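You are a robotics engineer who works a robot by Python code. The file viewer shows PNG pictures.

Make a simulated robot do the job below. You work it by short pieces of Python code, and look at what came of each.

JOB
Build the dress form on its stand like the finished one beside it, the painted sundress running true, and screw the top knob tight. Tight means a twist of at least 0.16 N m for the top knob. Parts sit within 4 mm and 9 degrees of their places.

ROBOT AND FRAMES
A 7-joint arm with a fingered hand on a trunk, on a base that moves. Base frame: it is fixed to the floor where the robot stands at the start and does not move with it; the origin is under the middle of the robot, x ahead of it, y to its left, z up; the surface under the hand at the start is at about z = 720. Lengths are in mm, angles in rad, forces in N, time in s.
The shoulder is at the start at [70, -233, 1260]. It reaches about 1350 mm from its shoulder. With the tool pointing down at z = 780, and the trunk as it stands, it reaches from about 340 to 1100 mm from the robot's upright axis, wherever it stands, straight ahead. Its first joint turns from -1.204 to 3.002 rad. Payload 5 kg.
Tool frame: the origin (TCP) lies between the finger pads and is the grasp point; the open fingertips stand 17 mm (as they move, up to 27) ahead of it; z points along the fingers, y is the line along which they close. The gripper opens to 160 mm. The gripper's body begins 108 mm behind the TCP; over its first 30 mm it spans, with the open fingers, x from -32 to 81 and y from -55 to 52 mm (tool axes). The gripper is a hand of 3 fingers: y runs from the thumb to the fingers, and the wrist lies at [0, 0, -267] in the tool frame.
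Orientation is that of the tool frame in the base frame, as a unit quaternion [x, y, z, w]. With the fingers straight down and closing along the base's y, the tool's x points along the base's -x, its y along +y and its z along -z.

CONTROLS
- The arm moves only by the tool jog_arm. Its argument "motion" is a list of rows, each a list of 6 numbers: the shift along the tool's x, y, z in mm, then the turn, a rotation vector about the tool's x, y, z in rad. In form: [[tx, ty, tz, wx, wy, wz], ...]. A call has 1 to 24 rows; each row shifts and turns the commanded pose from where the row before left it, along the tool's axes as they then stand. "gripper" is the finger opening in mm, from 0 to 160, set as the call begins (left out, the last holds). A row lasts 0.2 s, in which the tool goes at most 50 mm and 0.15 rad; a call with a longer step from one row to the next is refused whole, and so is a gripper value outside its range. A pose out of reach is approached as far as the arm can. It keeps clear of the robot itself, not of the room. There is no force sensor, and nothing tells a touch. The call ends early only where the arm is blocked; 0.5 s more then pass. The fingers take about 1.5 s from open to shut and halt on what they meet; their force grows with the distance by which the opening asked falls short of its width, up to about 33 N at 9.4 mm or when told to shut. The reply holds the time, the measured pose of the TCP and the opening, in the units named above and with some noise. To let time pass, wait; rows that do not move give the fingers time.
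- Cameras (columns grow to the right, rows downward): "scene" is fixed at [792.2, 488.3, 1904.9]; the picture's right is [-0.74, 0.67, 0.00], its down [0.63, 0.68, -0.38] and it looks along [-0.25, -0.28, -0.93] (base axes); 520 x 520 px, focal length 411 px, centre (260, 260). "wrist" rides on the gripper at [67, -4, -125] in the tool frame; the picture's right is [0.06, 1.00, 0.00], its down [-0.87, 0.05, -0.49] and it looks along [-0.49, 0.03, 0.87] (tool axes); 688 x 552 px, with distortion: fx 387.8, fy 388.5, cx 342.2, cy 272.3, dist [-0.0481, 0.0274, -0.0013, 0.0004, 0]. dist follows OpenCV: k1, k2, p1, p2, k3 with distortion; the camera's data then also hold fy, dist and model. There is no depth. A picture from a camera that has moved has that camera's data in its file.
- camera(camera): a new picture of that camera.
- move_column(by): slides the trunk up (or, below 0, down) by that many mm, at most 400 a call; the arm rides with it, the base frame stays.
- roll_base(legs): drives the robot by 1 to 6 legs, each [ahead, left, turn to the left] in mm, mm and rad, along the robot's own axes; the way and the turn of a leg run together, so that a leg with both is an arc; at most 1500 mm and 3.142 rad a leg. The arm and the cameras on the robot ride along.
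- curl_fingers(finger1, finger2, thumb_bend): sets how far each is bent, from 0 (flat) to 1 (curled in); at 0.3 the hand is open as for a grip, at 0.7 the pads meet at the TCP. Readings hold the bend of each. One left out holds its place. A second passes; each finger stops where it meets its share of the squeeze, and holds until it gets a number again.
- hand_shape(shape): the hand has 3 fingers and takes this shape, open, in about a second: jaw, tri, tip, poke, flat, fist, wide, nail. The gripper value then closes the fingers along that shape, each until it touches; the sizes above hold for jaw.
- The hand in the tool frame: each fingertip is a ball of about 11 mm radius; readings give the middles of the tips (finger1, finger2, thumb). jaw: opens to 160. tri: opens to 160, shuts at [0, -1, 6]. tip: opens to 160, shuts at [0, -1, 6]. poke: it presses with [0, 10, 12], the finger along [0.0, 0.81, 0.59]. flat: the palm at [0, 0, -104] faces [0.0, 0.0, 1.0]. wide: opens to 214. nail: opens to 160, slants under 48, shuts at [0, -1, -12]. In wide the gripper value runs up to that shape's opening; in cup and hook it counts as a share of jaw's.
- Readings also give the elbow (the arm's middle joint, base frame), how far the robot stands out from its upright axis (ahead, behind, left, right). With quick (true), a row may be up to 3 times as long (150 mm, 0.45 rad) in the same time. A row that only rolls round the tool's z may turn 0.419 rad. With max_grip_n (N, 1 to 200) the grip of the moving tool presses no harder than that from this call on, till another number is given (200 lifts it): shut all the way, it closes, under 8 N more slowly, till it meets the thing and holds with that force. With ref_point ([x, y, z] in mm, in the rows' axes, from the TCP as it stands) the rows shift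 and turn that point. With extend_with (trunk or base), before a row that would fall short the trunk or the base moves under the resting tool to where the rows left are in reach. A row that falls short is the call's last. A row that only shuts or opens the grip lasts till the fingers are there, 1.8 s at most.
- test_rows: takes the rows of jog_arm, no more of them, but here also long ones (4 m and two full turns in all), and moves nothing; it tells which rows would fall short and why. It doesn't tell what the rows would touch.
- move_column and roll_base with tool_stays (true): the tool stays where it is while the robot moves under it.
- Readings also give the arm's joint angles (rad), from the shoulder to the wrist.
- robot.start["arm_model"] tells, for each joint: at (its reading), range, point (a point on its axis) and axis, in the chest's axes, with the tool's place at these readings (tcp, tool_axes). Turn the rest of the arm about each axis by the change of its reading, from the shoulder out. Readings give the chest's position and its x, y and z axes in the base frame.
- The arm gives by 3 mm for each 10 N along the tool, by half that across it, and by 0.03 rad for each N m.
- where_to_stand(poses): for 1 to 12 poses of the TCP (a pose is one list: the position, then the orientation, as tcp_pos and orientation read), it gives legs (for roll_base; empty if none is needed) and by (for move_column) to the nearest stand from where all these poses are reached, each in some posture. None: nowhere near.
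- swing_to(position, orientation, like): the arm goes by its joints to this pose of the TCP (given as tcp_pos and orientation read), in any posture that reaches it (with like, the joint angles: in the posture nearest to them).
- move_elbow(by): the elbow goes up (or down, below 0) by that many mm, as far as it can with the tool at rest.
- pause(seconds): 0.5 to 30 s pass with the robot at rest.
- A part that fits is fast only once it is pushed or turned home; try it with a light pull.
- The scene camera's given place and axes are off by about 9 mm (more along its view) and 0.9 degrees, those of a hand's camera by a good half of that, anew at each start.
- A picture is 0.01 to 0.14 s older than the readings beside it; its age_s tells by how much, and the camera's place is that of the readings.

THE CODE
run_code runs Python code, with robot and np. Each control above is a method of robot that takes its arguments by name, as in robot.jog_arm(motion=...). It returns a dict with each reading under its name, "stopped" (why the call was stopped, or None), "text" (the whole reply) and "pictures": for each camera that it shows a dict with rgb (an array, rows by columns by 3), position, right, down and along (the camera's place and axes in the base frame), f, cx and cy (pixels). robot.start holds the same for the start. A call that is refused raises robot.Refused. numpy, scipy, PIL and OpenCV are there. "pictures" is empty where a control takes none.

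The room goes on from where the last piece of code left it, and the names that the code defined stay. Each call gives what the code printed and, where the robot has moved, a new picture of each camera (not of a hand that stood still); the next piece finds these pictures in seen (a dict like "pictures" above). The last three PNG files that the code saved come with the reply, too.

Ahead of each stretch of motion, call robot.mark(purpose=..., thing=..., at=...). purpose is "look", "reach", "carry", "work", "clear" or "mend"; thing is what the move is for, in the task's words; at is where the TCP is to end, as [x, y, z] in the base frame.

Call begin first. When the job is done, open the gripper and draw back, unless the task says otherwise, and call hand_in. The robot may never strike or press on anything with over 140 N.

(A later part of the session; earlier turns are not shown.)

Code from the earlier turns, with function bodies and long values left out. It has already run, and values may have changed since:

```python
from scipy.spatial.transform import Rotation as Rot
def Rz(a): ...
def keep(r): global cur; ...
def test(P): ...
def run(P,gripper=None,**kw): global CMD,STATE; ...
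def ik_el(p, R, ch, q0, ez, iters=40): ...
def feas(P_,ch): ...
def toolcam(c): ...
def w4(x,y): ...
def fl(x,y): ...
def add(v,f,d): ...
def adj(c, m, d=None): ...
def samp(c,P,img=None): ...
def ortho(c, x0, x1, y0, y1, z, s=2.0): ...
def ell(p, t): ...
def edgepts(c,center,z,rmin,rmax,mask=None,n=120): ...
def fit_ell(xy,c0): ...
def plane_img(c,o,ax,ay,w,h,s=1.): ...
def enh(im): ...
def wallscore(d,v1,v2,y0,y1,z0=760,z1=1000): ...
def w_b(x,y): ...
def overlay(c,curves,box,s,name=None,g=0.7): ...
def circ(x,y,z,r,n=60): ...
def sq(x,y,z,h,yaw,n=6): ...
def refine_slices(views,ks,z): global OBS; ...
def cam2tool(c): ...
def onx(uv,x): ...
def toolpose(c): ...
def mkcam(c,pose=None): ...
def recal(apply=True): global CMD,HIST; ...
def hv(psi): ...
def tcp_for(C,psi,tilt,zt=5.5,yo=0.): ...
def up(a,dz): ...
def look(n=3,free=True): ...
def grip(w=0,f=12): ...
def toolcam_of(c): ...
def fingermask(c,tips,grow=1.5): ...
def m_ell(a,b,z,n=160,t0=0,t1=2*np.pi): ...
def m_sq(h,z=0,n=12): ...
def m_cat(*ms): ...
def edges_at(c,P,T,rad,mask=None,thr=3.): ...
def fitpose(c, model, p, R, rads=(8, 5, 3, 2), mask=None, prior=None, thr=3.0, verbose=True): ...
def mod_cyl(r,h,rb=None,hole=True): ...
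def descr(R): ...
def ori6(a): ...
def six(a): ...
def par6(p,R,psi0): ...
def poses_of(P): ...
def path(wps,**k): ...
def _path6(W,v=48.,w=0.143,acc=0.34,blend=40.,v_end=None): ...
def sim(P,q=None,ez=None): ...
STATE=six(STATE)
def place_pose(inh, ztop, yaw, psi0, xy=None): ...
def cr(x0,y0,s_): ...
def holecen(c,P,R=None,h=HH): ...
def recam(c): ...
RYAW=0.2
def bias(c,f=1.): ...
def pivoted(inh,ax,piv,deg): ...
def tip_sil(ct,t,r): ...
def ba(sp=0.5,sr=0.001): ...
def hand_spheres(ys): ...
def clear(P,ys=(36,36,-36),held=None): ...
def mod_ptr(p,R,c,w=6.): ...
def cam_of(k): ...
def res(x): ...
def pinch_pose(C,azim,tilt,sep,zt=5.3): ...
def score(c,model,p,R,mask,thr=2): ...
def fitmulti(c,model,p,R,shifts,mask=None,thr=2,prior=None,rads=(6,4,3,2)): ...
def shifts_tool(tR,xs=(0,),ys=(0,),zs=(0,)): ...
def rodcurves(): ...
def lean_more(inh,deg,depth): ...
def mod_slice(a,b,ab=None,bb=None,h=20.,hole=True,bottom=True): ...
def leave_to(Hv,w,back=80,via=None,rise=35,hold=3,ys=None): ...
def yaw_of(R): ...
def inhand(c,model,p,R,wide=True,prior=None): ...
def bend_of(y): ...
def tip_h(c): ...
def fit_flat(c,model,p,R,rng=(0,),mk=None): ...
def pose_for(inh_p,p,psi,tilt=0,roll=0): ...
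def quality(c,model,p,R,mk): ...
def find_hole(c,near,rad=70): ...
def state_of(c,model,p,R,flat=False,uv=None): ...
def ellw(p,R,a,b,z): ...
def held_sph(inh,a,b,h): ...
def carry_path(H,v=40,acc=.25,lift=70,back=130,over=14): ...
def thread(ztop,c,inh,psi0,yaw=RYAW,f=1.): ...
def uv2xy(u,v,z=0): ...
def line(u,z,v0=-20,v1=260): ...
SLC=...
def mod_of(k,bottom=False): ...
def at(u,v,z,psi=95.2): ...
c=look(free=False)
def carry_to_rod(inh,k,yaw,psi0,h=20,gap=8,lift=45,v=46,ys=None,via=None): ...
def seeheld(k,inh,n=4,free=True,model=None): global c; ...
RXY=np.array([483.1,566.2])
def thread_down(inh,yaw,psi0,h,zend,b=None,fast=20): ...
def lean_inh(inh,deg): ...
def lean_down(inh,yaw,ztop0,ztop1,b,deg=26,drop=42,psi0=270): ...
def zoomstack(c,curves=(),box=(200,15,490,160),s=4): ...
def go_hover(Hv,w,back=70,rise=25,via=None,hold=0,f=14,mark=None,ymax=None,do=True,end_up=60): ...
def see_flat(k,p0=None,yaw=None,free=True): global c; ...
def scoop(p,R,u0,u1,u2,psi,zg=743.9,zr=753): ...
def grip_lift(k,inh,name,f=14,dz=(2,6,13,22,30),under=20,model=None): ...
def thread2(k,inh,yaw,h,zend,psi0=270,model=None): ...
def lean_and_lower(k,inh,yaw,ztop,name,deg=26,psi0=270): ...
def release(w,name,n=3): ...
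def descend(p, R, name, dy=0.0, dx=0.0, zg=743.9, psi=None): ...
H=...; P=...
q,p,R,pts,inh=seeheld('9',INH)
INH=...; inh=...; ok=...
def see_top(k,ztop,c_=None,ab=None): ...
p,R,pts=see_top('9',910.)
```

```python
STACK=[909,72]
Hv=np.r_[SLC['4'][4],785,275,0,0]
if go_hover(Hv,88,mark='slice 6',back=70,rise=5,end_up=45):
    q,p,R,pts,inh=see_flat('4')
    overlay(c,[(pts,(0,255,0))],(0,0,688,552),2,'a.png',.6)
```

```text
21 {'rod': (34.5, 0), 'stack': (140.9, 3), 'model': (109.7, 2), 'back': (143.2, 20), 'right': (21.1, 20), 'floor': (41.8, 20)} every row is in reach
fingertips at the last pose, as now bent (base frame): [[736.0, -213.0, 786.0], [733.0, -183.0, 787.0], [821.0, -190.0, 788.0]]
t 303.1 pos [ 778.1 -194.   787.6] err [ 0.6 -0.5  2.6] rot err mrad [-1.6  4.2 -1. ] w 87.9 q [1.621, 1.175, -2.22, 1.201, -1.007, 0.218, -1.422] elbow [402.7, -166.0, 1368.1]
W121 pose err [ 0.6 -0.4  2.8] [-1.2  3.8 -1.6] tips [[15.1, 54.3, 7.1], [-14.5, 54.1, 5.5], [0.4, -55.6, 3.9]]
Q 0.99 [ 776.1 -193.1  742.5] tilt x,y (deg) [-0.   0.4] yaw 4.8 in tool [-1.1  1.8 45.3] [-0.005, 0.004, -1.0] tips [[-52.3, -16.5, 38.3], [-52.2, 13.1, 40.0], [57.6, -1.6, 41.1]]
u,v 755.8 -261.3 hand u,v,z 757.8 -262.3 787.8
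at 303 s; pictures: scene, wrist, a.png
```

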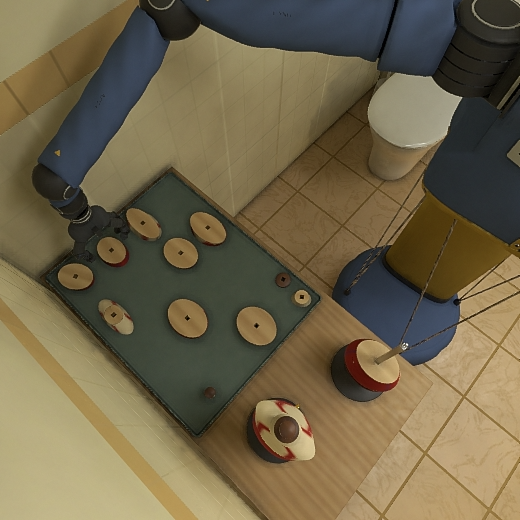

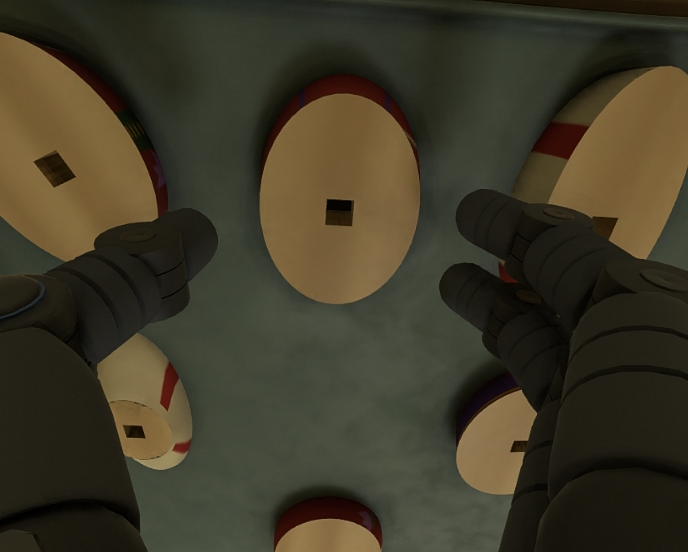

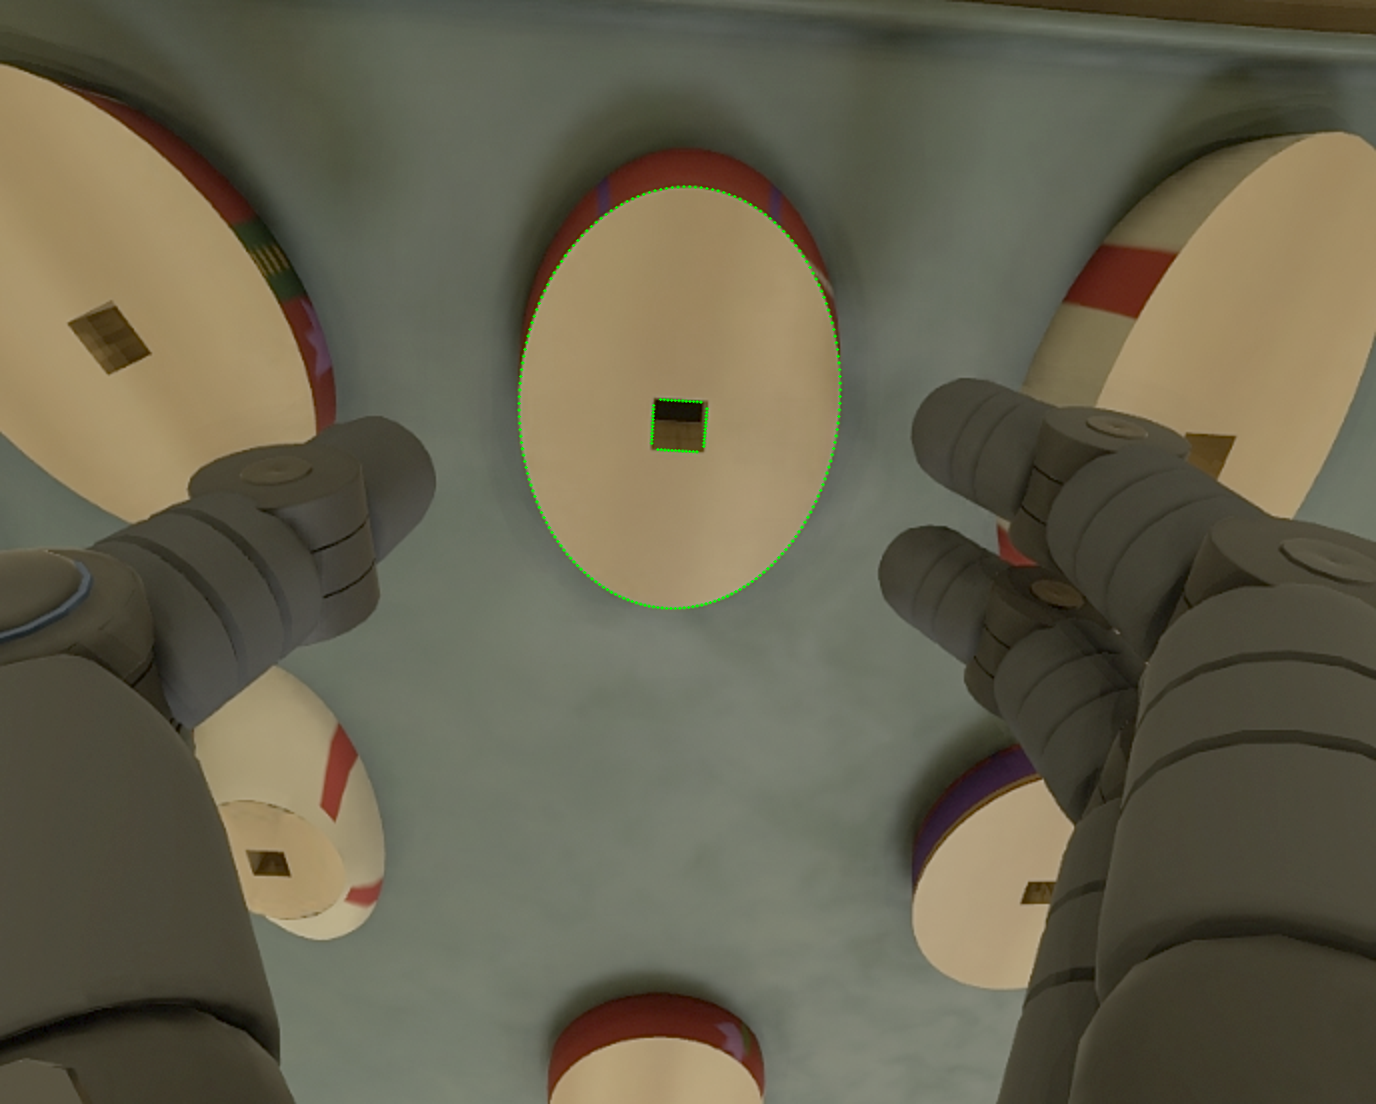

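```python
descend(p,R,'slice 6',dy=0.,zg=744.4)
q,p,R,pts,inh=see_flat('4',p,yaw_of(R),free=False)
ok=False
if q>.9 and inh[0][2]<3:
    ok,INH=grip_lift('4',inh,'slice 6',under=16);print(cur['fingertips'])
if ok:
    H,P,ok,cl=carry_to_rod(INH,'4',RYAW,270,v=46);print(ok)
```

```text
t 305.1 pos [ 774.3 -194.2  744.4] err [-1.2 -1.6  2.8] rot err mrad [-2.8 -0.1  2. ] w 87.9 q [1.541, 1.148, -2.213, 1.168, -0.935, 0.225, -1.407] elbow [411.9, -157.2, 1347.0]
W122 pose err [-1.  -1.1  3.7] [-2.6  0.4  1.8] tips [[15.1, 54.3, 7.1], [-14.5, 54.1, 5.5], [0.4, -55.6, 3.9]]
Q 0.93 [ 774.6 -193.8  743.4] tilt x,y (deg) [-0.1  0.3] yaw 4.9 in tool [ 0.1 -0.1  1.9] [-0.004, 0.002, -1.0] tips [[-54.4, -15.0, -5.2], [-54.2, 14.6, -3.4], [55.5, -0.2, -2.1]]
u,v 754.3 -261.9 hand u,v,z 754.2 -261.8 745.3
t 306.2 w 71.2 tips [[14.7, 46.9, 5.5], [-14.4, 44.9, 5.1], [0.1, -46.3, 3.4]] bend [0.52, 0.53, 0.52] None
t 307.6 pos [ 775.7 -192.4  775.5] err [0.2 0.2 3.9] rot err mrad [-4.2 -1.6  2. ] w 70.4 q [1.578, 1.182, -2.171, 1.203, -1.007, 0.195, -1.428] elbow [398.1, -167.9, 1356.8]
W123 pose err [-0.3  0.2  4.1] [-3.  -0.1  1.4] tips [[14.7, 46.9, 5.5], [-15.5, 45.6, 5.0], [-0.5, -45.2, 2.9]]
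Q 0.91 rel rod [ 291.5 -761.  -342.9] top 772.3 tilt x,y (deg) [-0.4 -0.3] yaw 5.3 in tool [1.5 1.  3.4] slip [1.3 1.1 1.5] [ 0.4 -0.6 -0.5] w 70.4
[[14.7, 46.9, 5.5], [-15.5, 45.6, 5.0], [-0.5, -45.2, 2.9]]
23 {'rod': (9.5, 20), 'stack': (207.8, 16), 'model': (140.1, 17), 'back': (148.8, 0), 'right': (28.9, 0), 'floor': (35.2, 0)} every row is in reach
fingertips at the last pose, as now bent (base frame): [[436.0, 554.0, 1141.0], [437.0, 584.0, 1142.0], [527.0, 568.0, 1143.0]]
True
at 308 s; pictures: scene, wrist
```

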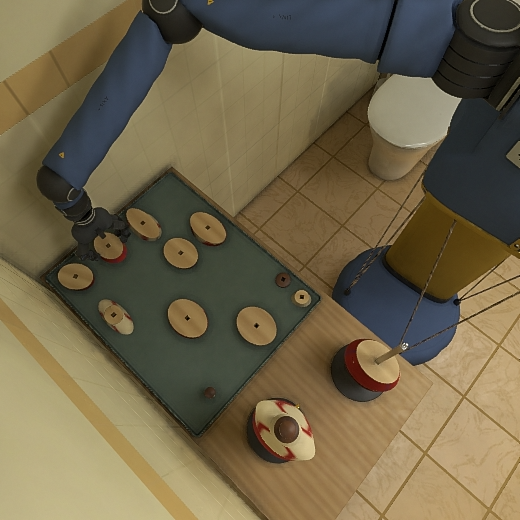

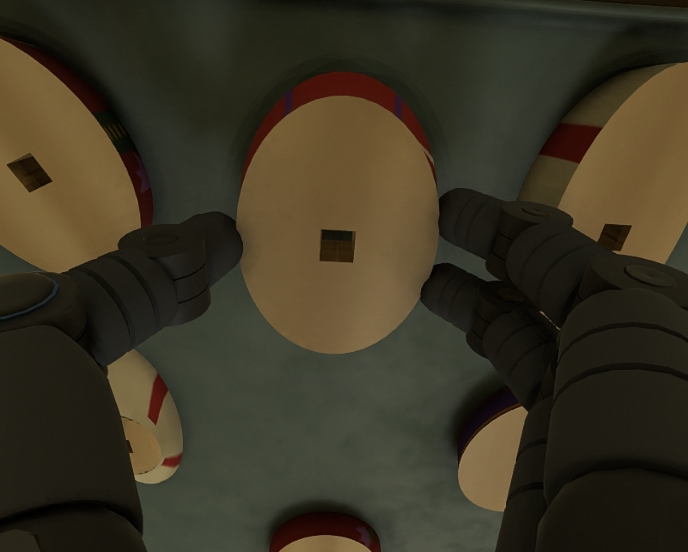

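```python
robot.mark(purpose='carry',thing='slice 6',at=H[:3].tolist());run(P)
q,p,R,pts,inh=seeheld('4',INH);print(cur['fingertips'])
ok=False
if q>.85 and np.linalg.norm(inh[0]-INH[0])<2.5:
    INH=inh
    ok,inh=thread2('4',INH,RYAW,20,1022);print(ok,cur['fingertips'])
```

```text
t 313.6 pos [ 482.8  567.9 1147.6] err [-1.  -0.6  1. ] rot err mrad [-4.2 -2.7 -1.6] w 70.4 q [2.157, 0.405, -1.906, 2.344, -1.143, 0.332, 0.499] elbow [554.5, 177.1, 1666.4]
W124 pose err [-1.6 -0.8  1. ] [-4.  -1.7 -1.3] tips [[15.6, 45.0, 5.7], [-14.6, 43.9, 4.7], [-0.5, -45.2, 2.9]]
Q 0.87 rel rod [-1.1 -0.6 28.8] top 1144.0 tilt x,y (deg) [0.1 0.2] yaw -0.1 in tool [1.2 0.5 3.6] slip [-0.2 -0.4  0.2] [-0.2 -0.   0.2] w 70.4
[[15.6, 45.0, 5.7], [-14.6, 43.9, 4.7], [-0.5, -45.2, 2.9]]
t 314.9 pos [ 482.5  568.5 1126.6] err [-2.1  0.2  0.6] rot err mrad [-3.8  1.5 -4.9] w 70.4 q [2.124, 0.396, -1.922, 2.346, -1.14, 0.288, 0.503] elbow [563.8, 186.4, 1648.8]
W125 pose err [-2.1 -0.1  0.4] [-4.   2.8 -4.4] tips [[15.6, 45.0, 5.7], [-14.6, 43.9, 4.7], [-0.5, -45.2, 2.9]]
Q 0.80 rel rod [-0.9 -0.1  7.5] top 1122.7 tilt x,y (deg) [0.3 0.1] yaw -0.1 in tool [1.2 0.5 3.7] slip [-0.  -0.   0.1] [-0.1 -0.1  0. ] w 70.4
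offset to correct [ 1.2 -0.7]
t 317.4 pos [ 483.3  568.1 1026.4] err [-2.3  0.4  1.1] rot err mrad [-0.9 -1.3  0.8] w 70.2 q [1.974, 0.354, -2.023, 2.33, -1.105, 0.079, 0.483] elbow [603.5, 212.9, 1580.5]
W126 pose err [-2.5  0.5  1.1] [-1.8 -1.5  1.7] tips [[14.9, 46.1, 5.5], [-15.2, 44.9, 4.6], [-0.5, -45.2, 2.9]]
Q 0.65 [ 481.7  567.1 1023. ] tilt x,y (deg) [-2.1  0.5] yaw 1.2 in tool [1.1 1.4 3.4] [0.0, 0.039, -0.999] tips [[-45.0, -13.0, -0.3], [-43.2, 17.1, 0.5], [46.6, 0.7, -1.3]]
Q 0.65 rel rod [ -1.1   0.1 -92.2] top 1023.0 tilt x,y (deg) [-2.1  0.5] yaw 1.2 in tool [1.1 1.4 3.4] slip [-0.2  0.8 -0.2] [ 2.   0.4 -0.9] w 70.2
True [[14.9, 46.1, 5.5], [-15.2, 44.9, 4.6], [-0.5, -45.2, 2.9]]
at 317 s; pictures: scene, wrist
```

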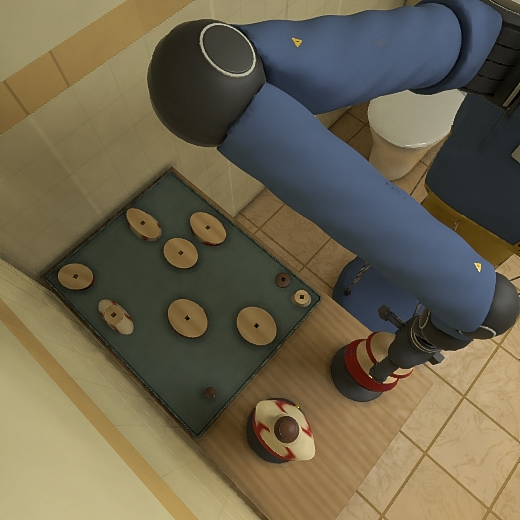

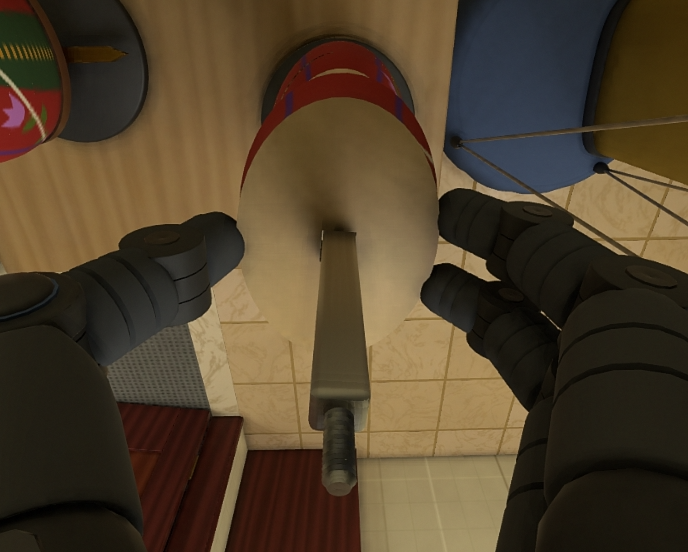

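```python
release(92,'slice 6',3)
c=look(free=False)
p,R,pts=see_top('4',929.)
overlay(c,[(pts,(0,255,0))],(220,20,460,260),4,'a.png',.6)
```

```text
released 319.0 91.9 [[15.2, 55.8, 6.7], [-15.6, 56.4, 5.9], [0.3, -57.9, 4.9]]
W127 pose err [-2.3 -0.6 -0. ] [-2.9 -1.9  3.4] tips [[15.2, 55.8, 6.7], [-15.6, 56.4, 5.9], [0.3, -57.9, 4.9]]
fit n 181 med 0.07 inl 0.97 sd [0.1 0.  0.2 0.3 1.1 0.4]
top [482.2 567.3 927.8] tilt x,y (deg) [0.2 0.7] yaw -2.1
at 319 s; pictures: scene, wrist, a.png
```

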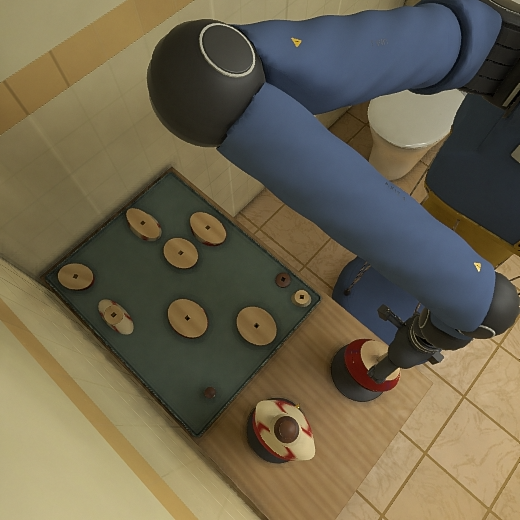

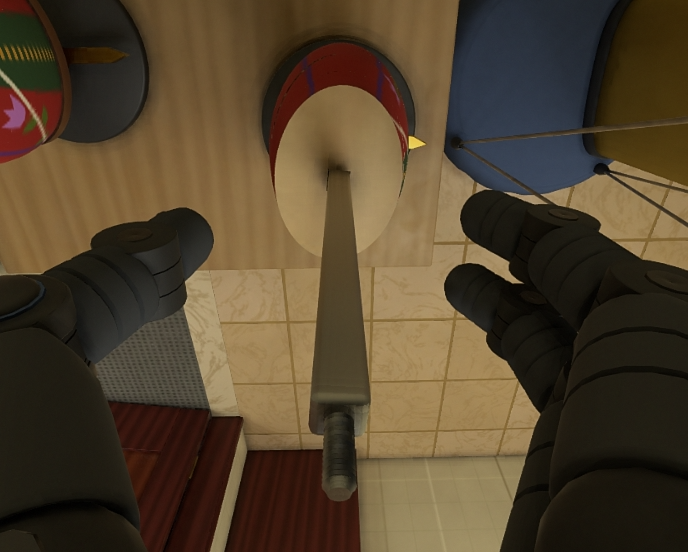

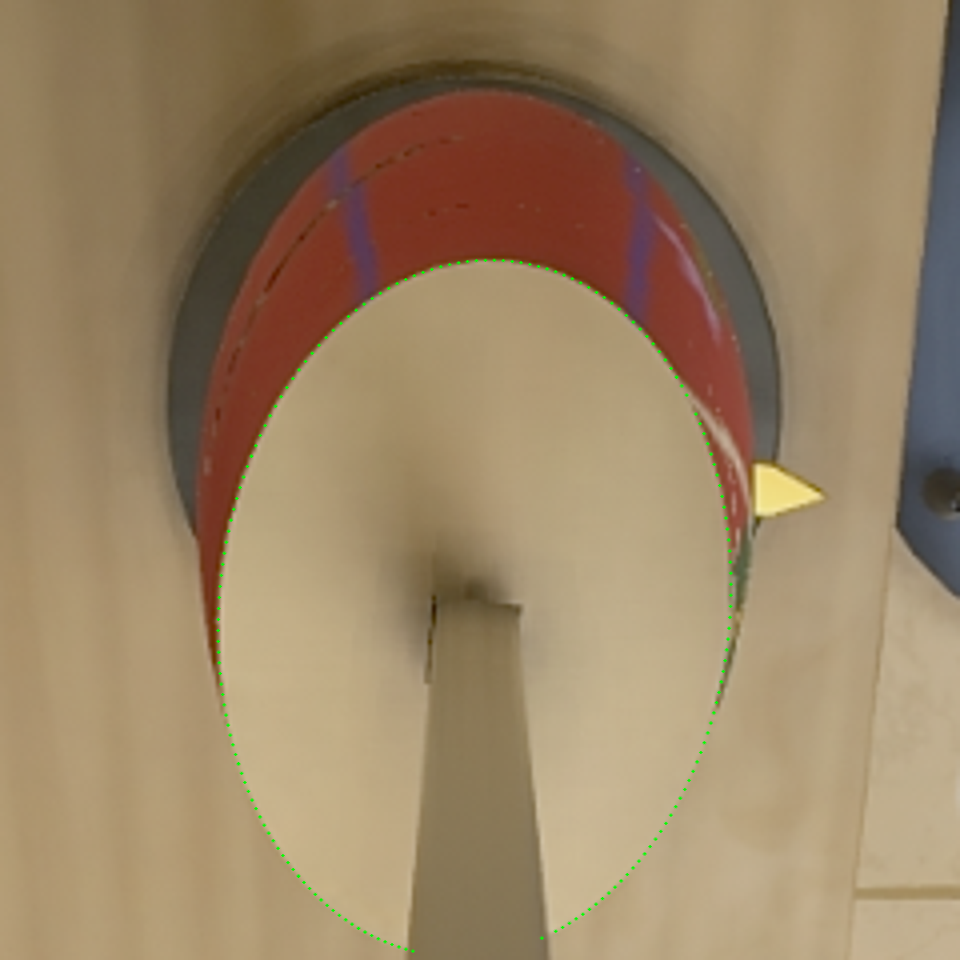

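```python
STACK=[929,72]
Hv=np.r_[SLC['7'][4],785,301,0,0]
ok=go_hover(Hv,88,mark='slice 7',back=75,rise=25,end_up=45,do=False)
print(test(np.array([Hv,up(Hv,-42)]))['text'])
print(clear(np.array([Hv,up(Hv,-41)]),(55,55,-56)))
```

```text
22 {'rod': (19.1, 0), 'stack': (82.0, 0), 'model': (95.7, 3), 'back': (22.3, 21), 'right': (16.5, 21), 'floor': (41.8, 21)} every row is in reach
fingertips at the last pose, as now bent (base frame): [[864.0, -238.0, 783.0], [849.0, -212.0, 782.0], [954.0, -166.0, 784.0]]
every row is in reach
fingertips at the last pose, as now bent (base frame): [[865.0, -238.0, 741.0], [849.0, -212.0, 741.0], [955.0, -166.0, 742.0]]
{'rod': (816.4, 0), 'stack': (755.6, 1), 'model': (608.6, 0), 'back': (22.3, 1), 'right': (16.5, 0), 'floor': (0.8, 1)}
at 319 s; pictures: scene, wrist
```

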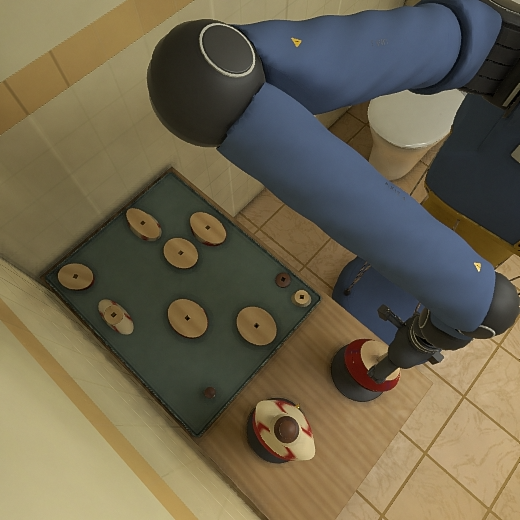

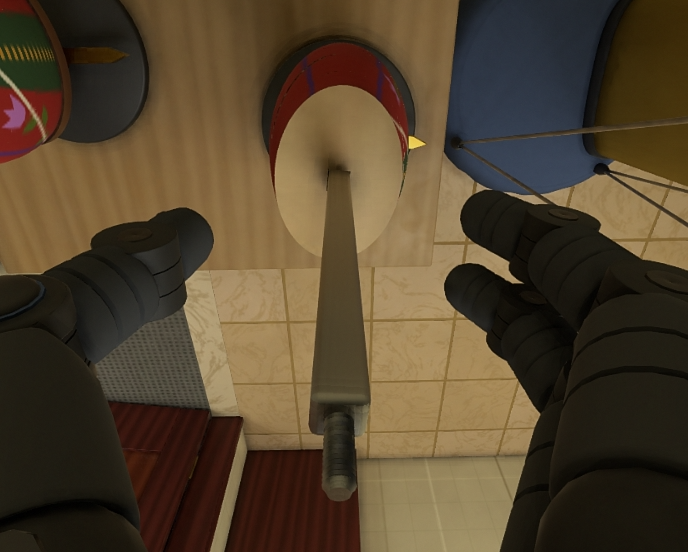

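```python
if go_hover(Hv,88,mark='slice 7',back=75,rise=25,end_up=45):
    q,p,R,pts,inh=see_flat('7')
    overlay(c,[(pts,(0,255,0)),(line(947.5,722.4,-340,-100),(255,0,0)),(line(947.5,732.4,-340,-100),(255,255,0))],(0,0,688,552),2,'a.png',.6)
```

```text
22 {'rod': (19.1, 0), 'stack': (82.0, 0), 'model': (95.7, 3), 'back': (22.3, 21), 'right': (16.5, 21), 'floor': (41.8, 21)} every row is in reach
fingertips at the last pose, as now bent (base frame): [[864.0, -238.0, 783.0], [849.0, -212.0, 782.0], [954.0, -166.0, 784.0]]
t 324.3 pos [ 905.3 -197.6  787.9] err [ 0.3 -2.3  2.9] rot err mrad [-1.  -1.7  3.1] w 87.6 q [1.477, 0.874, -2.22, 0.681, -1.012, 0.487, -1.993] elbow [519.7, -54.1, 1322.3]
W128 pose err [-0.  -2.3  3.5] [-0.1 -0.1  3.3] tips [[15.2, 54.0, 4.8], [-14.4, 53.5, 5.5], [-0.1, -56.2, 4.4]]
Q 1.00 [ 903.2 -196.4  743.4] tilt x,y (deg) [-0.2  0.2] yaw 31.1 in tool [-1.9  1.  45. ] [-0.004, 0.0, -1.0] tips [[-53.0, -17.4, 40.2], [-52.5, 12.2, 39.6], [57.2, -1.9, 40.6]]
u,v 882.1 -275.9 hand u,v,z 883.8 -277.2 788.5
at 324 s; pictures: scene, wrist, a.png
```

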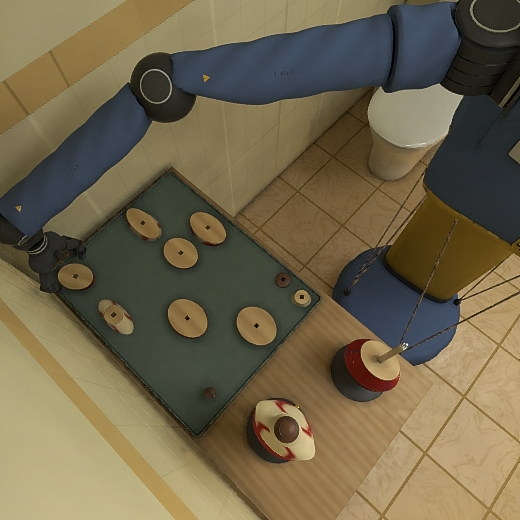

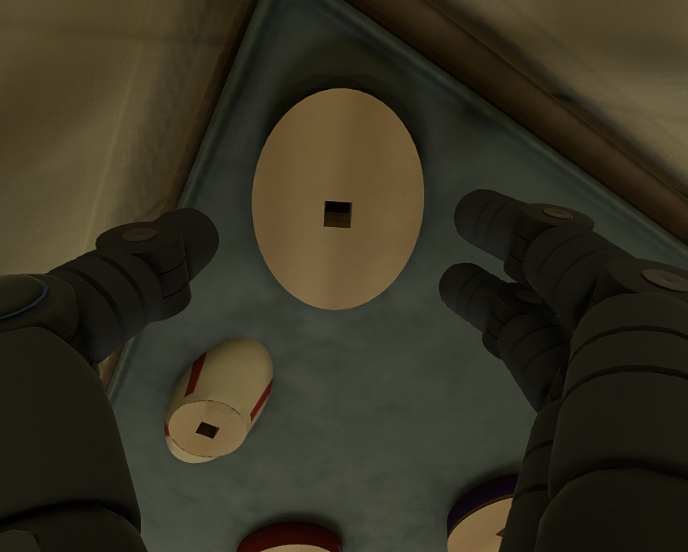

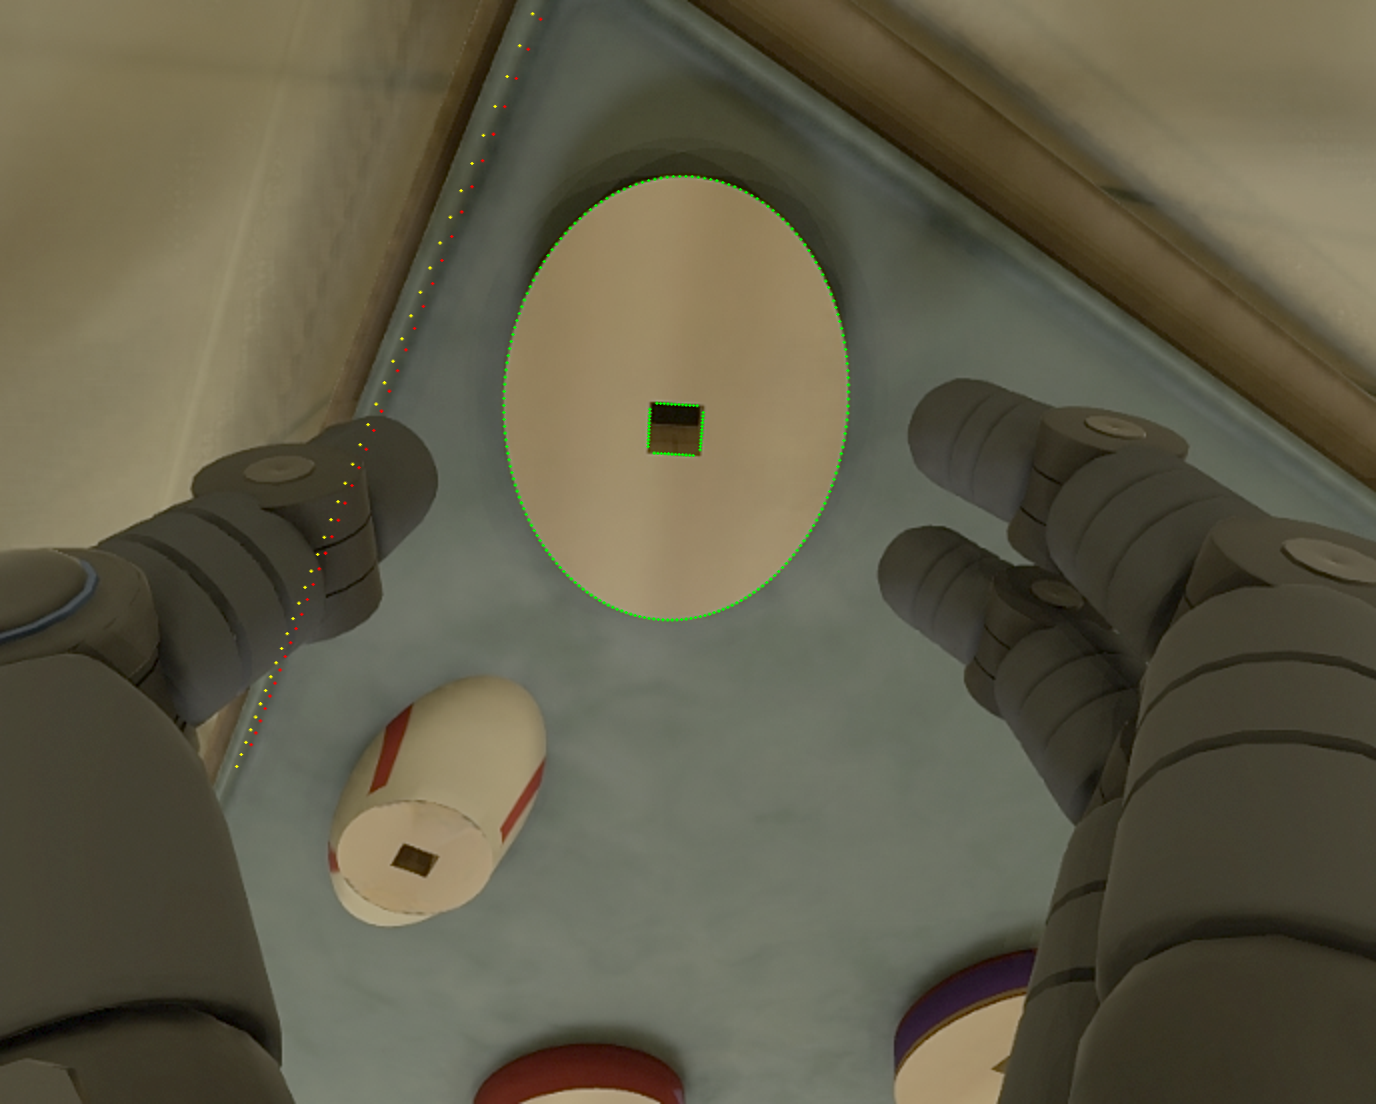

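```python
descend(p,R,'slice 7',dy=-1.5,zg=744.0)
q,p,R,pts,inh=see_flat('7',p,yaw_of(R),free=False)
ok=False
if q>.9 and inh[0][2]<3:
    ok,INH=grip_lift('7',inh,'slice 7',under=18);print(cur['fingertips'])
if ok:
    H,P,ok,cl=carry_to_rod(INH,'7',RYAW,270,v=46);print(ok)
```

```text
t 325.8 pos [ 901.7 -197.3  744.1] err [-0.2 -2.4  3.6] rot err mrad [-1.  -1.7  1.1] w 87.6 q [1.382, 0.843, -2.162, 0.6, -0.991, 0.49, -2.016] elbow [523.5, -38.5, 1286.8]
W129 pose err [-0.  -2.5  3.4] [-0.7 -0.7  0.7] tips [[15.2, 54.0, 4.8], [-14.4, 53.5, 5.5], [-0.1, -56.2, 4.4]]
Q 0.95 [ 903.3 -196.3  743.5] tilt x,y (deg) [-0.2  0.3] yaw 31.1 in tool [-0.2 -1.8  0.5] [-0.005, -0.0, -1.0] tips [[-55.8, -15.5, -4.4], [-55.3, 14.1, -4.9], [54.4, -0.0, -3.9]]
u,v 882.3 -275.8 hand u,v,z 880.7 -276.8 744.0
t 327.4 w 69.9 tips [[14.4, 47.6, 4.7], [-15.4, 45.4, 5.0], [-0.7, -48.7, 3.9]] bend [0.52, 0.52, 0.51] None
t 328.8 pos [ 901.4 -195.6  774.3] err [-0.5 -0.7  3.8] rot err mrad [ 0.8 -2.7 -0.7] w 69.9 q [1.442, 0.878, -2.161, 0.668, -1.026, 0.457, -2.018] elbow [518.2, -53.2, 1313.9]
W130 pose err [ 0.2 -1.4  3.7] [ 0.4 -1.7  0.4] tips [[14.4, 47.6, 4.7], [-15.4, 45.4, 5.0], [-0.7, -48.7, 3.9]]
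Q 0.93 rel rod [ 418.9 -763.5 -341.2] top 774.0 tilt x,y (deg) [-0.1  0.4] yaw 31.0 in tool [-0.1  0.5  0.2] slip [ 0.2  2.3 -0.3] [-0.2  0.1  0.1] w 69.9
[[14.4, 47.6, 4.7], [-15.4, 45.4, 5.0], [-0.7, -48.7, 3.9]]
24 {'rod': (9.5, 21), 'stack': (189.6, 17), 'model': (124.9, 17), 'back': (29.6, 0), 'right': (23.8, 0), 'floor': (37.2, 0)} every row is in reach
fingertips at the last pose, as now bent (base frame): [[435.0, 552.0, 1138.0], [436.0, 582.0, 1138.0], [530.0, 567.0, 1140.0]]
True
at 329 s; pictures: scene, wrist
```

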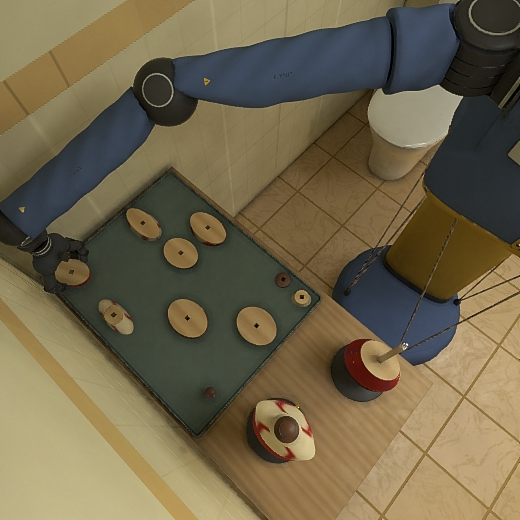

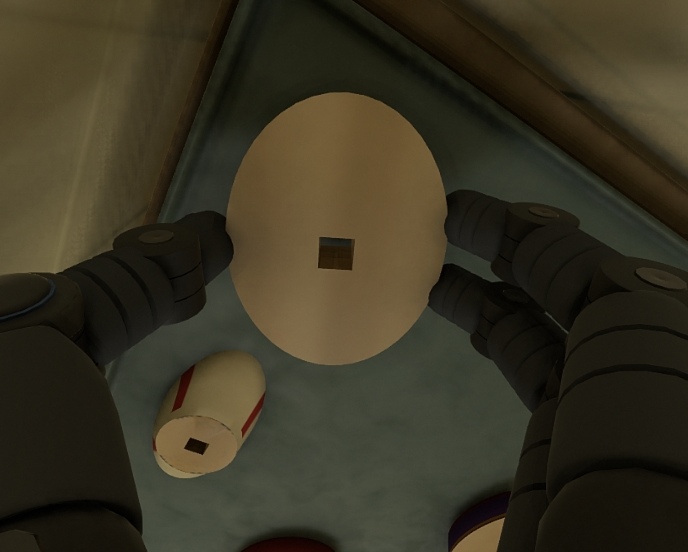

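```python
robot.mark(purpose='carry',thing='slice 7',at=H[:3].tolist());run(P)
q,p,R,pts,inh=seeheld('7',INH);print(cur['fingertips'])
ok=False
if q>.8 and np.linalg.norm(inh[0]-INH[0])<2.5:
    INH=inh
    ok,inh=thread2('7',INH,RYAW,20,1060);print(ok,cur['fingertips'])
```

```text
t 334.1 pos [ 482.   567.7 1145. ] err [-1.3  0.8  1.6] rot err mrad [-5.1 -0.5  2.1] w 69.9 q [2.098, 0.421, -1.861, 2.36, -1.189, 0.283, 0.494] elbow [564.6, 172.7, 1647.2]
W131 pose err [-1.8  0.5  1.6] [-4.  -1.1  2.6] tips [[15.1, 45.6, 4.8], [-15.4, 45.4, 5.0], [-0.7, -48.7, 3.9]]
Q 0.85 rel rod [-1.6  0.8 29.7] top 1144.9 tilt x,y (deg) [-0.3  0.1] yaw 0.4 in tool [-0.4  0.3  0.1] slip [-0.3 -0.2 -0.1] [ 0.2 -0.2 -0. ] w 69.9
[[15.1, 45.6, 4.8], [-15.4, 45.4, 5.0], [-0.7, -48.7, 3.9]]
t 335.8 pos [ 483.   565.8 1122.9] err [-1.4 -0.4  0.4] rot err mrad [-0.9  3.2  3.8] w 69.9 q [2.061, 0.419, -1.88, 2.354, -1.185, 0.244, 0.483] elbow [578.6, 172.7, 1627.0]
W132 pose err [-1.3 -0.3  0.3] [0.5 3.3 3.2] tips [[15.1, 45.6, 4.8], [-15.4, 45.4, 5.0], [-0.7, -48.7, 3.9]]
Q 0.89 rel rod [ 0.  -0.7  7.5] top 1122.7 tilt x,y (deg) [ 0.1 -0.1] yaw 0.4 in tool [-0.4  0.3  0.1] slip [ 0.  0. -0.] [ 0. -0.  0.] w 69.9
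offset to correct [ 0.3 -0.1]
t 337.9 pos [ 484.3  567.1 1058.3] err [-0.4  1.  -1.5] rot err mrad [-6.6  0.4  2.3] w 69.9 q [1.97, 0.389, -1.946, 2.346, -1.168, 0.115, 0.48] elbow [599.6, 193.3, 1586.5]
W133 pose err [-1.1  0.6 -1. ] [-5.7 -0.3  1.6] tips [[15.1, 45.6, 4.8], [-15.4, 45.4, 5.0], [0.4, -46.9, 4.0]]
Q 0.80 [ 482.8  567.3 1058.7] tilt x,y (deg) [-1.8  0.2] yaw 1.3 in tool [-0.6  0.8 -0. ] [-0.002, 0.031, -1.0] tips [[-45.2, -15.0, -3.5], [-44.5, 15.5, -3.6], [47.5, -1.7, -5.5]]
Q 0.80 rel rod [  0.    0.3 -56.5] top 1058.7 tilt x,y (deg) [-1.8  0.2] yaw 1.3 in tool [-0.6  0.8 -0. ] slip [-0.2  0.5 -0.1] [ 1.8 -0.1 -1. ] w 69.9
True [[15.1, 45.6, 4.8], [-15.4, 45.4, 5.0], [0.4, -46.9, 4.0]]
at 338 s; pictures: scene, wrist
```

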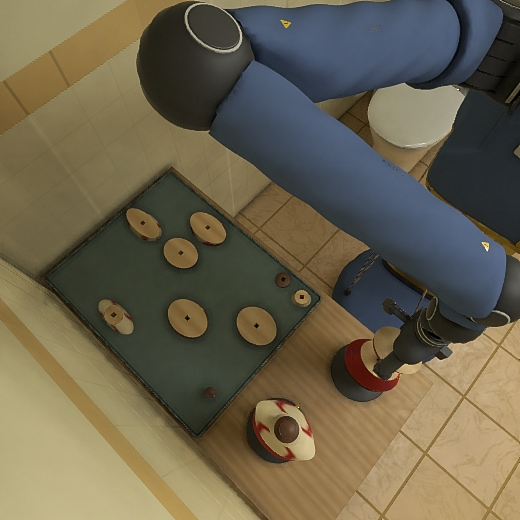

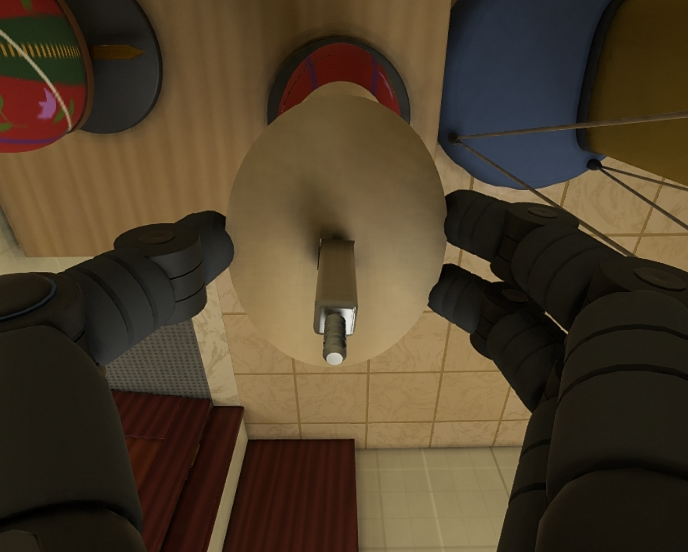

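```python
INH=(inh[0],INH[1])
ok,inh=lean_and_lower('7',INH,RYAW,949,'slice 7');print(ok)
```

```text
W134 pose err [-0.1  0.4  0.2] [-3.7 -1.9  1.5] tips [[14.5, 48.1, 5.0], [-14.8, 58.0, 4.8], [-0.5, -45.8, 4.7]]
Q 0.92 rel rod [ -0.4   0.3 -55.3] top 1059.9 tilt x,y (deg) [-0.   0.2] yaw 0.2 in tool [-0.8  2.2  0. ] slip [-0.2  1.4  0.1] [-0.1 -0.   0.1] w 79.8
9 {'rod': (14.1, 8), 'stack': (23.4, 8), 'model': (110.2, 5), 'back': (364.3, 8), 'right': (726.5, 8), 'floor': (228.2, 8)} every row is in reach
fingertips at the last pose, as now bent (base frame): [[439.0, 551.0, 966.0],
t 341.1 pos [486.5 561.6 973.2] err [-1.1 -2.1 -0.3] rot err mrad [-1.  -3.5 -2.8] w 53.2 q [1.695, 0.752, -1.984, 2.365, -0.817, -0.148, 0.066] elbow [561.9, 10.2, 1427.0]
W135 pose err [-1.  -1.6 -0.2] [-0.9 -3.1 -2.5] tips [[14.9, 32.5, 2.7], [-14.9, 56.0, 5.0], [-0.2, -33.6, 2.3]]
Q 0.23 [486.2 567.6 973.7] tilt x,y (deg) [-4.4 -3. ] yaw 2.7 in tool [-5.2  0.4  2.1] [-0.386, 0.142, -0.912] tips [[-33.6, -17.2, -3.7], [-54.6, 11.8, 9.0], [33.2, -5.5, -6.9]]
Q 0.23 rel rod [   3.4    0.6 -141.5] top 973.7 tilt x,y (deg) [-4.4 -3. ] yaw 2.7 in tool [-5.2  0.4  2.1] slip [-3.1 -2.6 -1.9] [ 2.7 -2.7 -4.4] w 53.2
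already down?
False
at 341 s; pictures: scene, wrist
```

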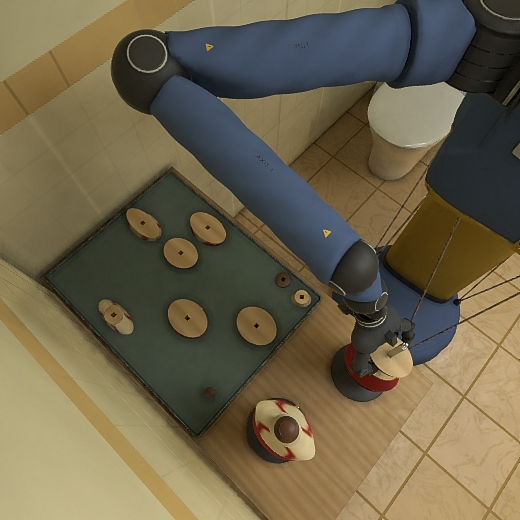

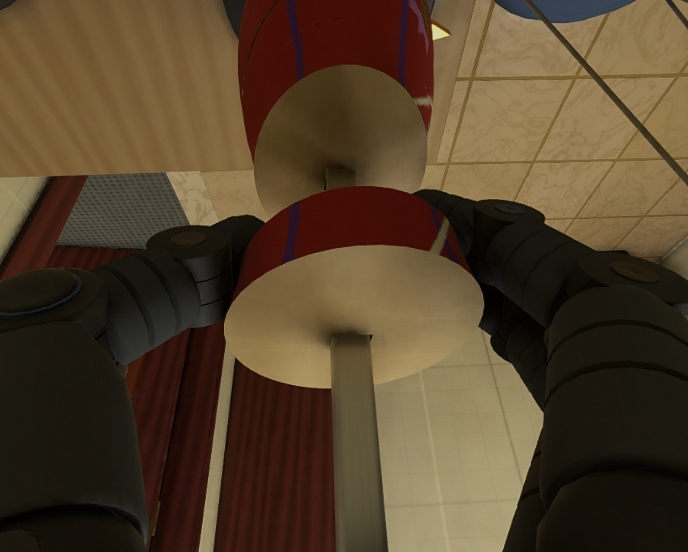

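```python
m=mod_slice(54.25,40,hole=False);mk=fingermask(c,cur['fingertips'],0)*0
best=None
for z in np.arange(985,1020,5.):
    for tl in(-6,0,6):
        R0=Rot.from_rotvec([np.radians(tl),0,0]).as_matrix()
        p,R,pts=fitpose(c,m,np.r_[RXY,z],R0,rads=(14,10,6,4,3,2),mask=mk,thr=2,prior=[3,3,10,.1,.1,.15],verbose=False);q=quality(c,m,p,R,mk)
        if best is None or q>best[0]:best=(q,p,R)
print(best[0],best[1],descr(best[2]))
robot.mark(purpose='mend',thing='slice 7',at=STATE[:3].tolist())
r=keep(robot.jog_arm(motion=[[0]*6]*5,gripper=102.));print(r['time_s'],r['width'],r['fingertips'])
c=look(free=False)
p,R,pts=see_top('7',948.)
overlay(c,[(pts,(0,255,0))],(150,0,540,400),3,'a.png',.6)
```

```text
0.91 [ 481.9  566.9 1006. ] tilt x,y (deg) [-0.8  2.4] yaw -0.7
342.7 101.5 [[14.6, 61.7, 6.1], [-15.7, 60.3, 6.3], [-0.7, -62.7, 4.7]]
W136 pose err [-0.9 -1.3 -0.1] [-2.3 -3.8 -0.9] tips [[14.6, 61.7, 6.1], [-15.7, 60.3, 6.3], [-0.7, -62.7, 4.7]]
fit n 180 med 0.10 inl 0.96 sd [0.2 0.3 0.3 0.2 1.  1.3]
top [482.7 566.9 948.8] tilt x,y (deg) [-0.2  0.2] yaw -2.2
at 343 s; pictures: scene, wrist, a.png
```

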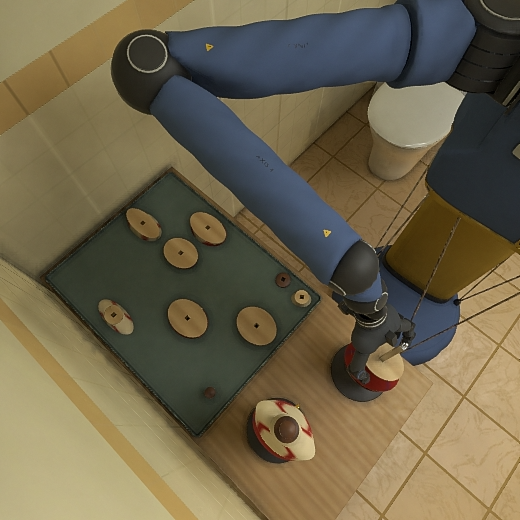

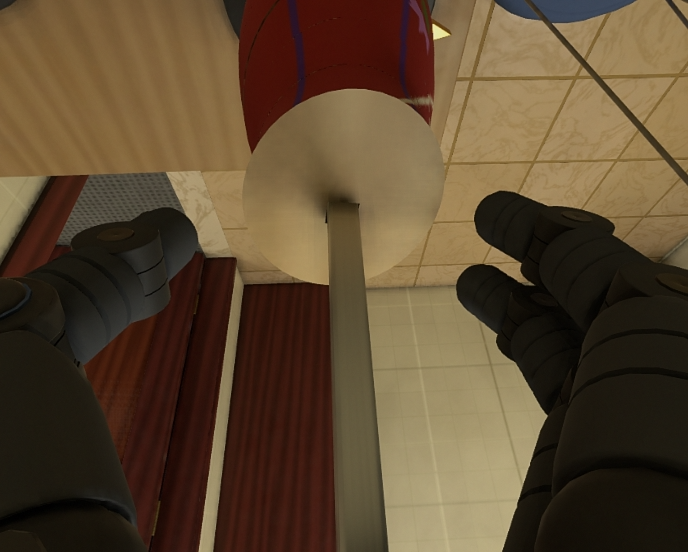

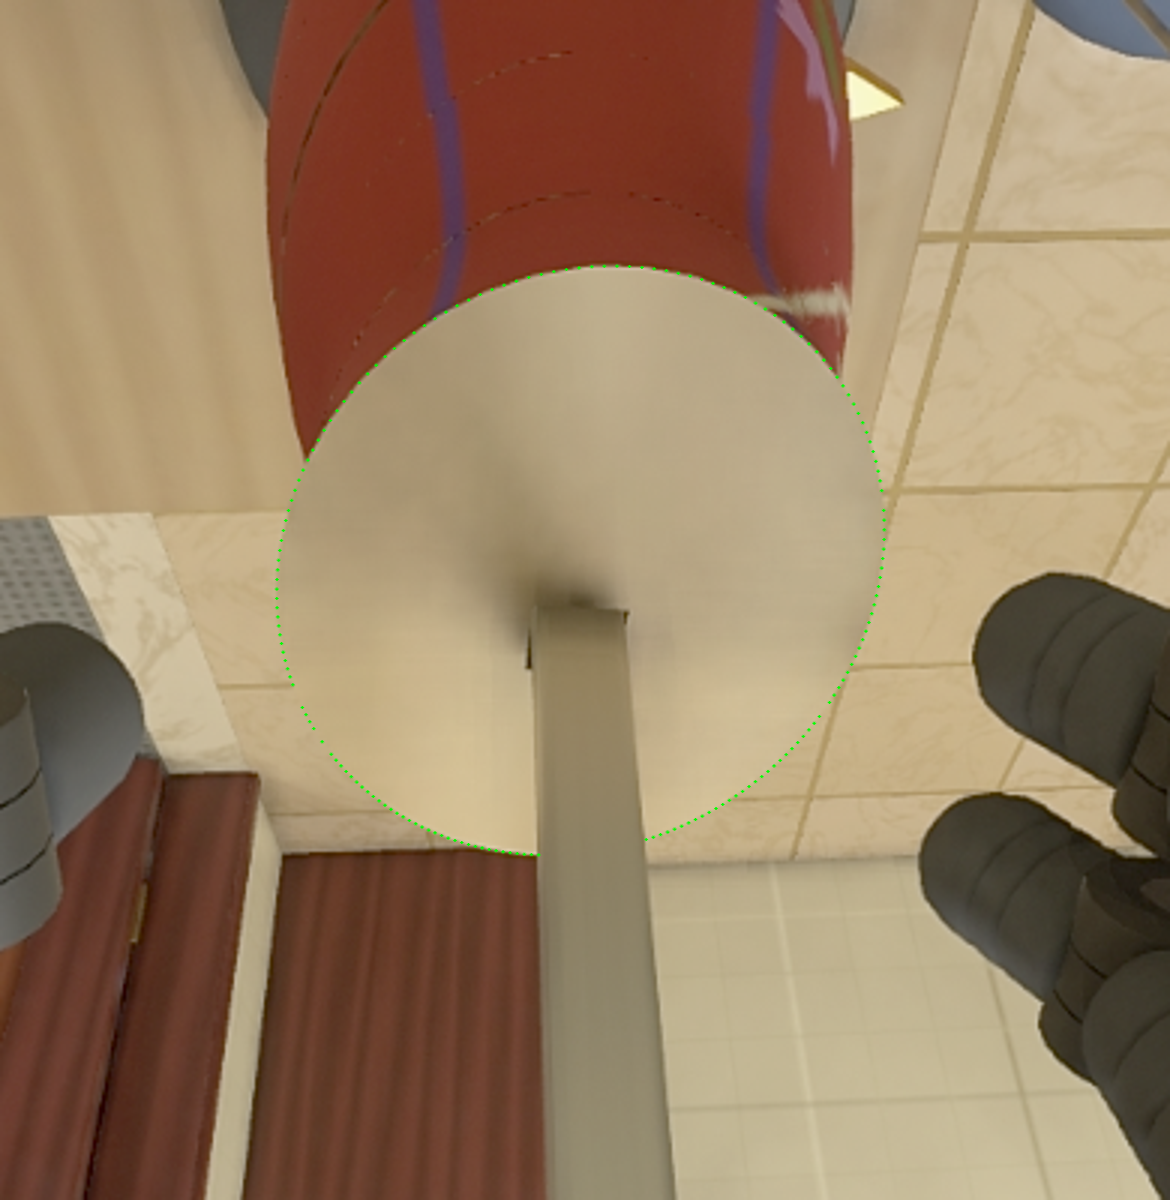

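```python
STACK=[949,72]
Hv=np.r_[SLC['5'][4],785,278.5,0,0]
if go_hover(Hv,98,mark='slice 8',back=80,rise=5,end_up=45):
    q,p,R,pts,inh=see_flat('5')
    overlay(c,[(pts,(0,255,0))],(0,0,688,552),2,'a.png',.6)
```

```text
16 {'rod': (29.5, 0), 'stack': (2.8, 0), 'model': (106.3, 1), 'back': (277.0, 15), 'right': (185.2, 15), 'floor': (41.5, 15)} every row is in reach
fingertips at the last pose, as now bent (base frame): [[567.0, -67.0, 782.0], [564.0, -38.0, 781.0], [688.0, -34.0, 784.0]]
t 346.8 pos [626.4 -44.  787. ] err [-0.1 -1.4  2. ] rot err mrad [-5.4 -3.2 -5.4] w 97.3 q [1.592, 1.367, -2.14, 1.782, -1.033, -0.119, -1.182] elbow [305.3, -217.1, 1373.2]
W137 pose err [ 0.1 -0.9  2.5] [-5.3 -2.3 -4.3] tips [[14.6, 58.8, 5.8], [-14.6, 58.7, 6.0], [0.6, -60.6, 5.9]]
Q 1.00 [625.6 -42.8 743.5] tilt x,y (deg) [-0.1  0.2] yaw 8.1 in tool [-1.1  0.9 44. ] [0.002, -0.001, -1.0] tips [[-57.9, -15.8, 38.2], [-57.9, 13.4, 37.9], [61.4, -1.5, 38.2]]
u,v 619.4 -98.2 hand u,v,z 620.2 -99.0 787.5
at 347 s; pictures: scene, wrist, a.png
```

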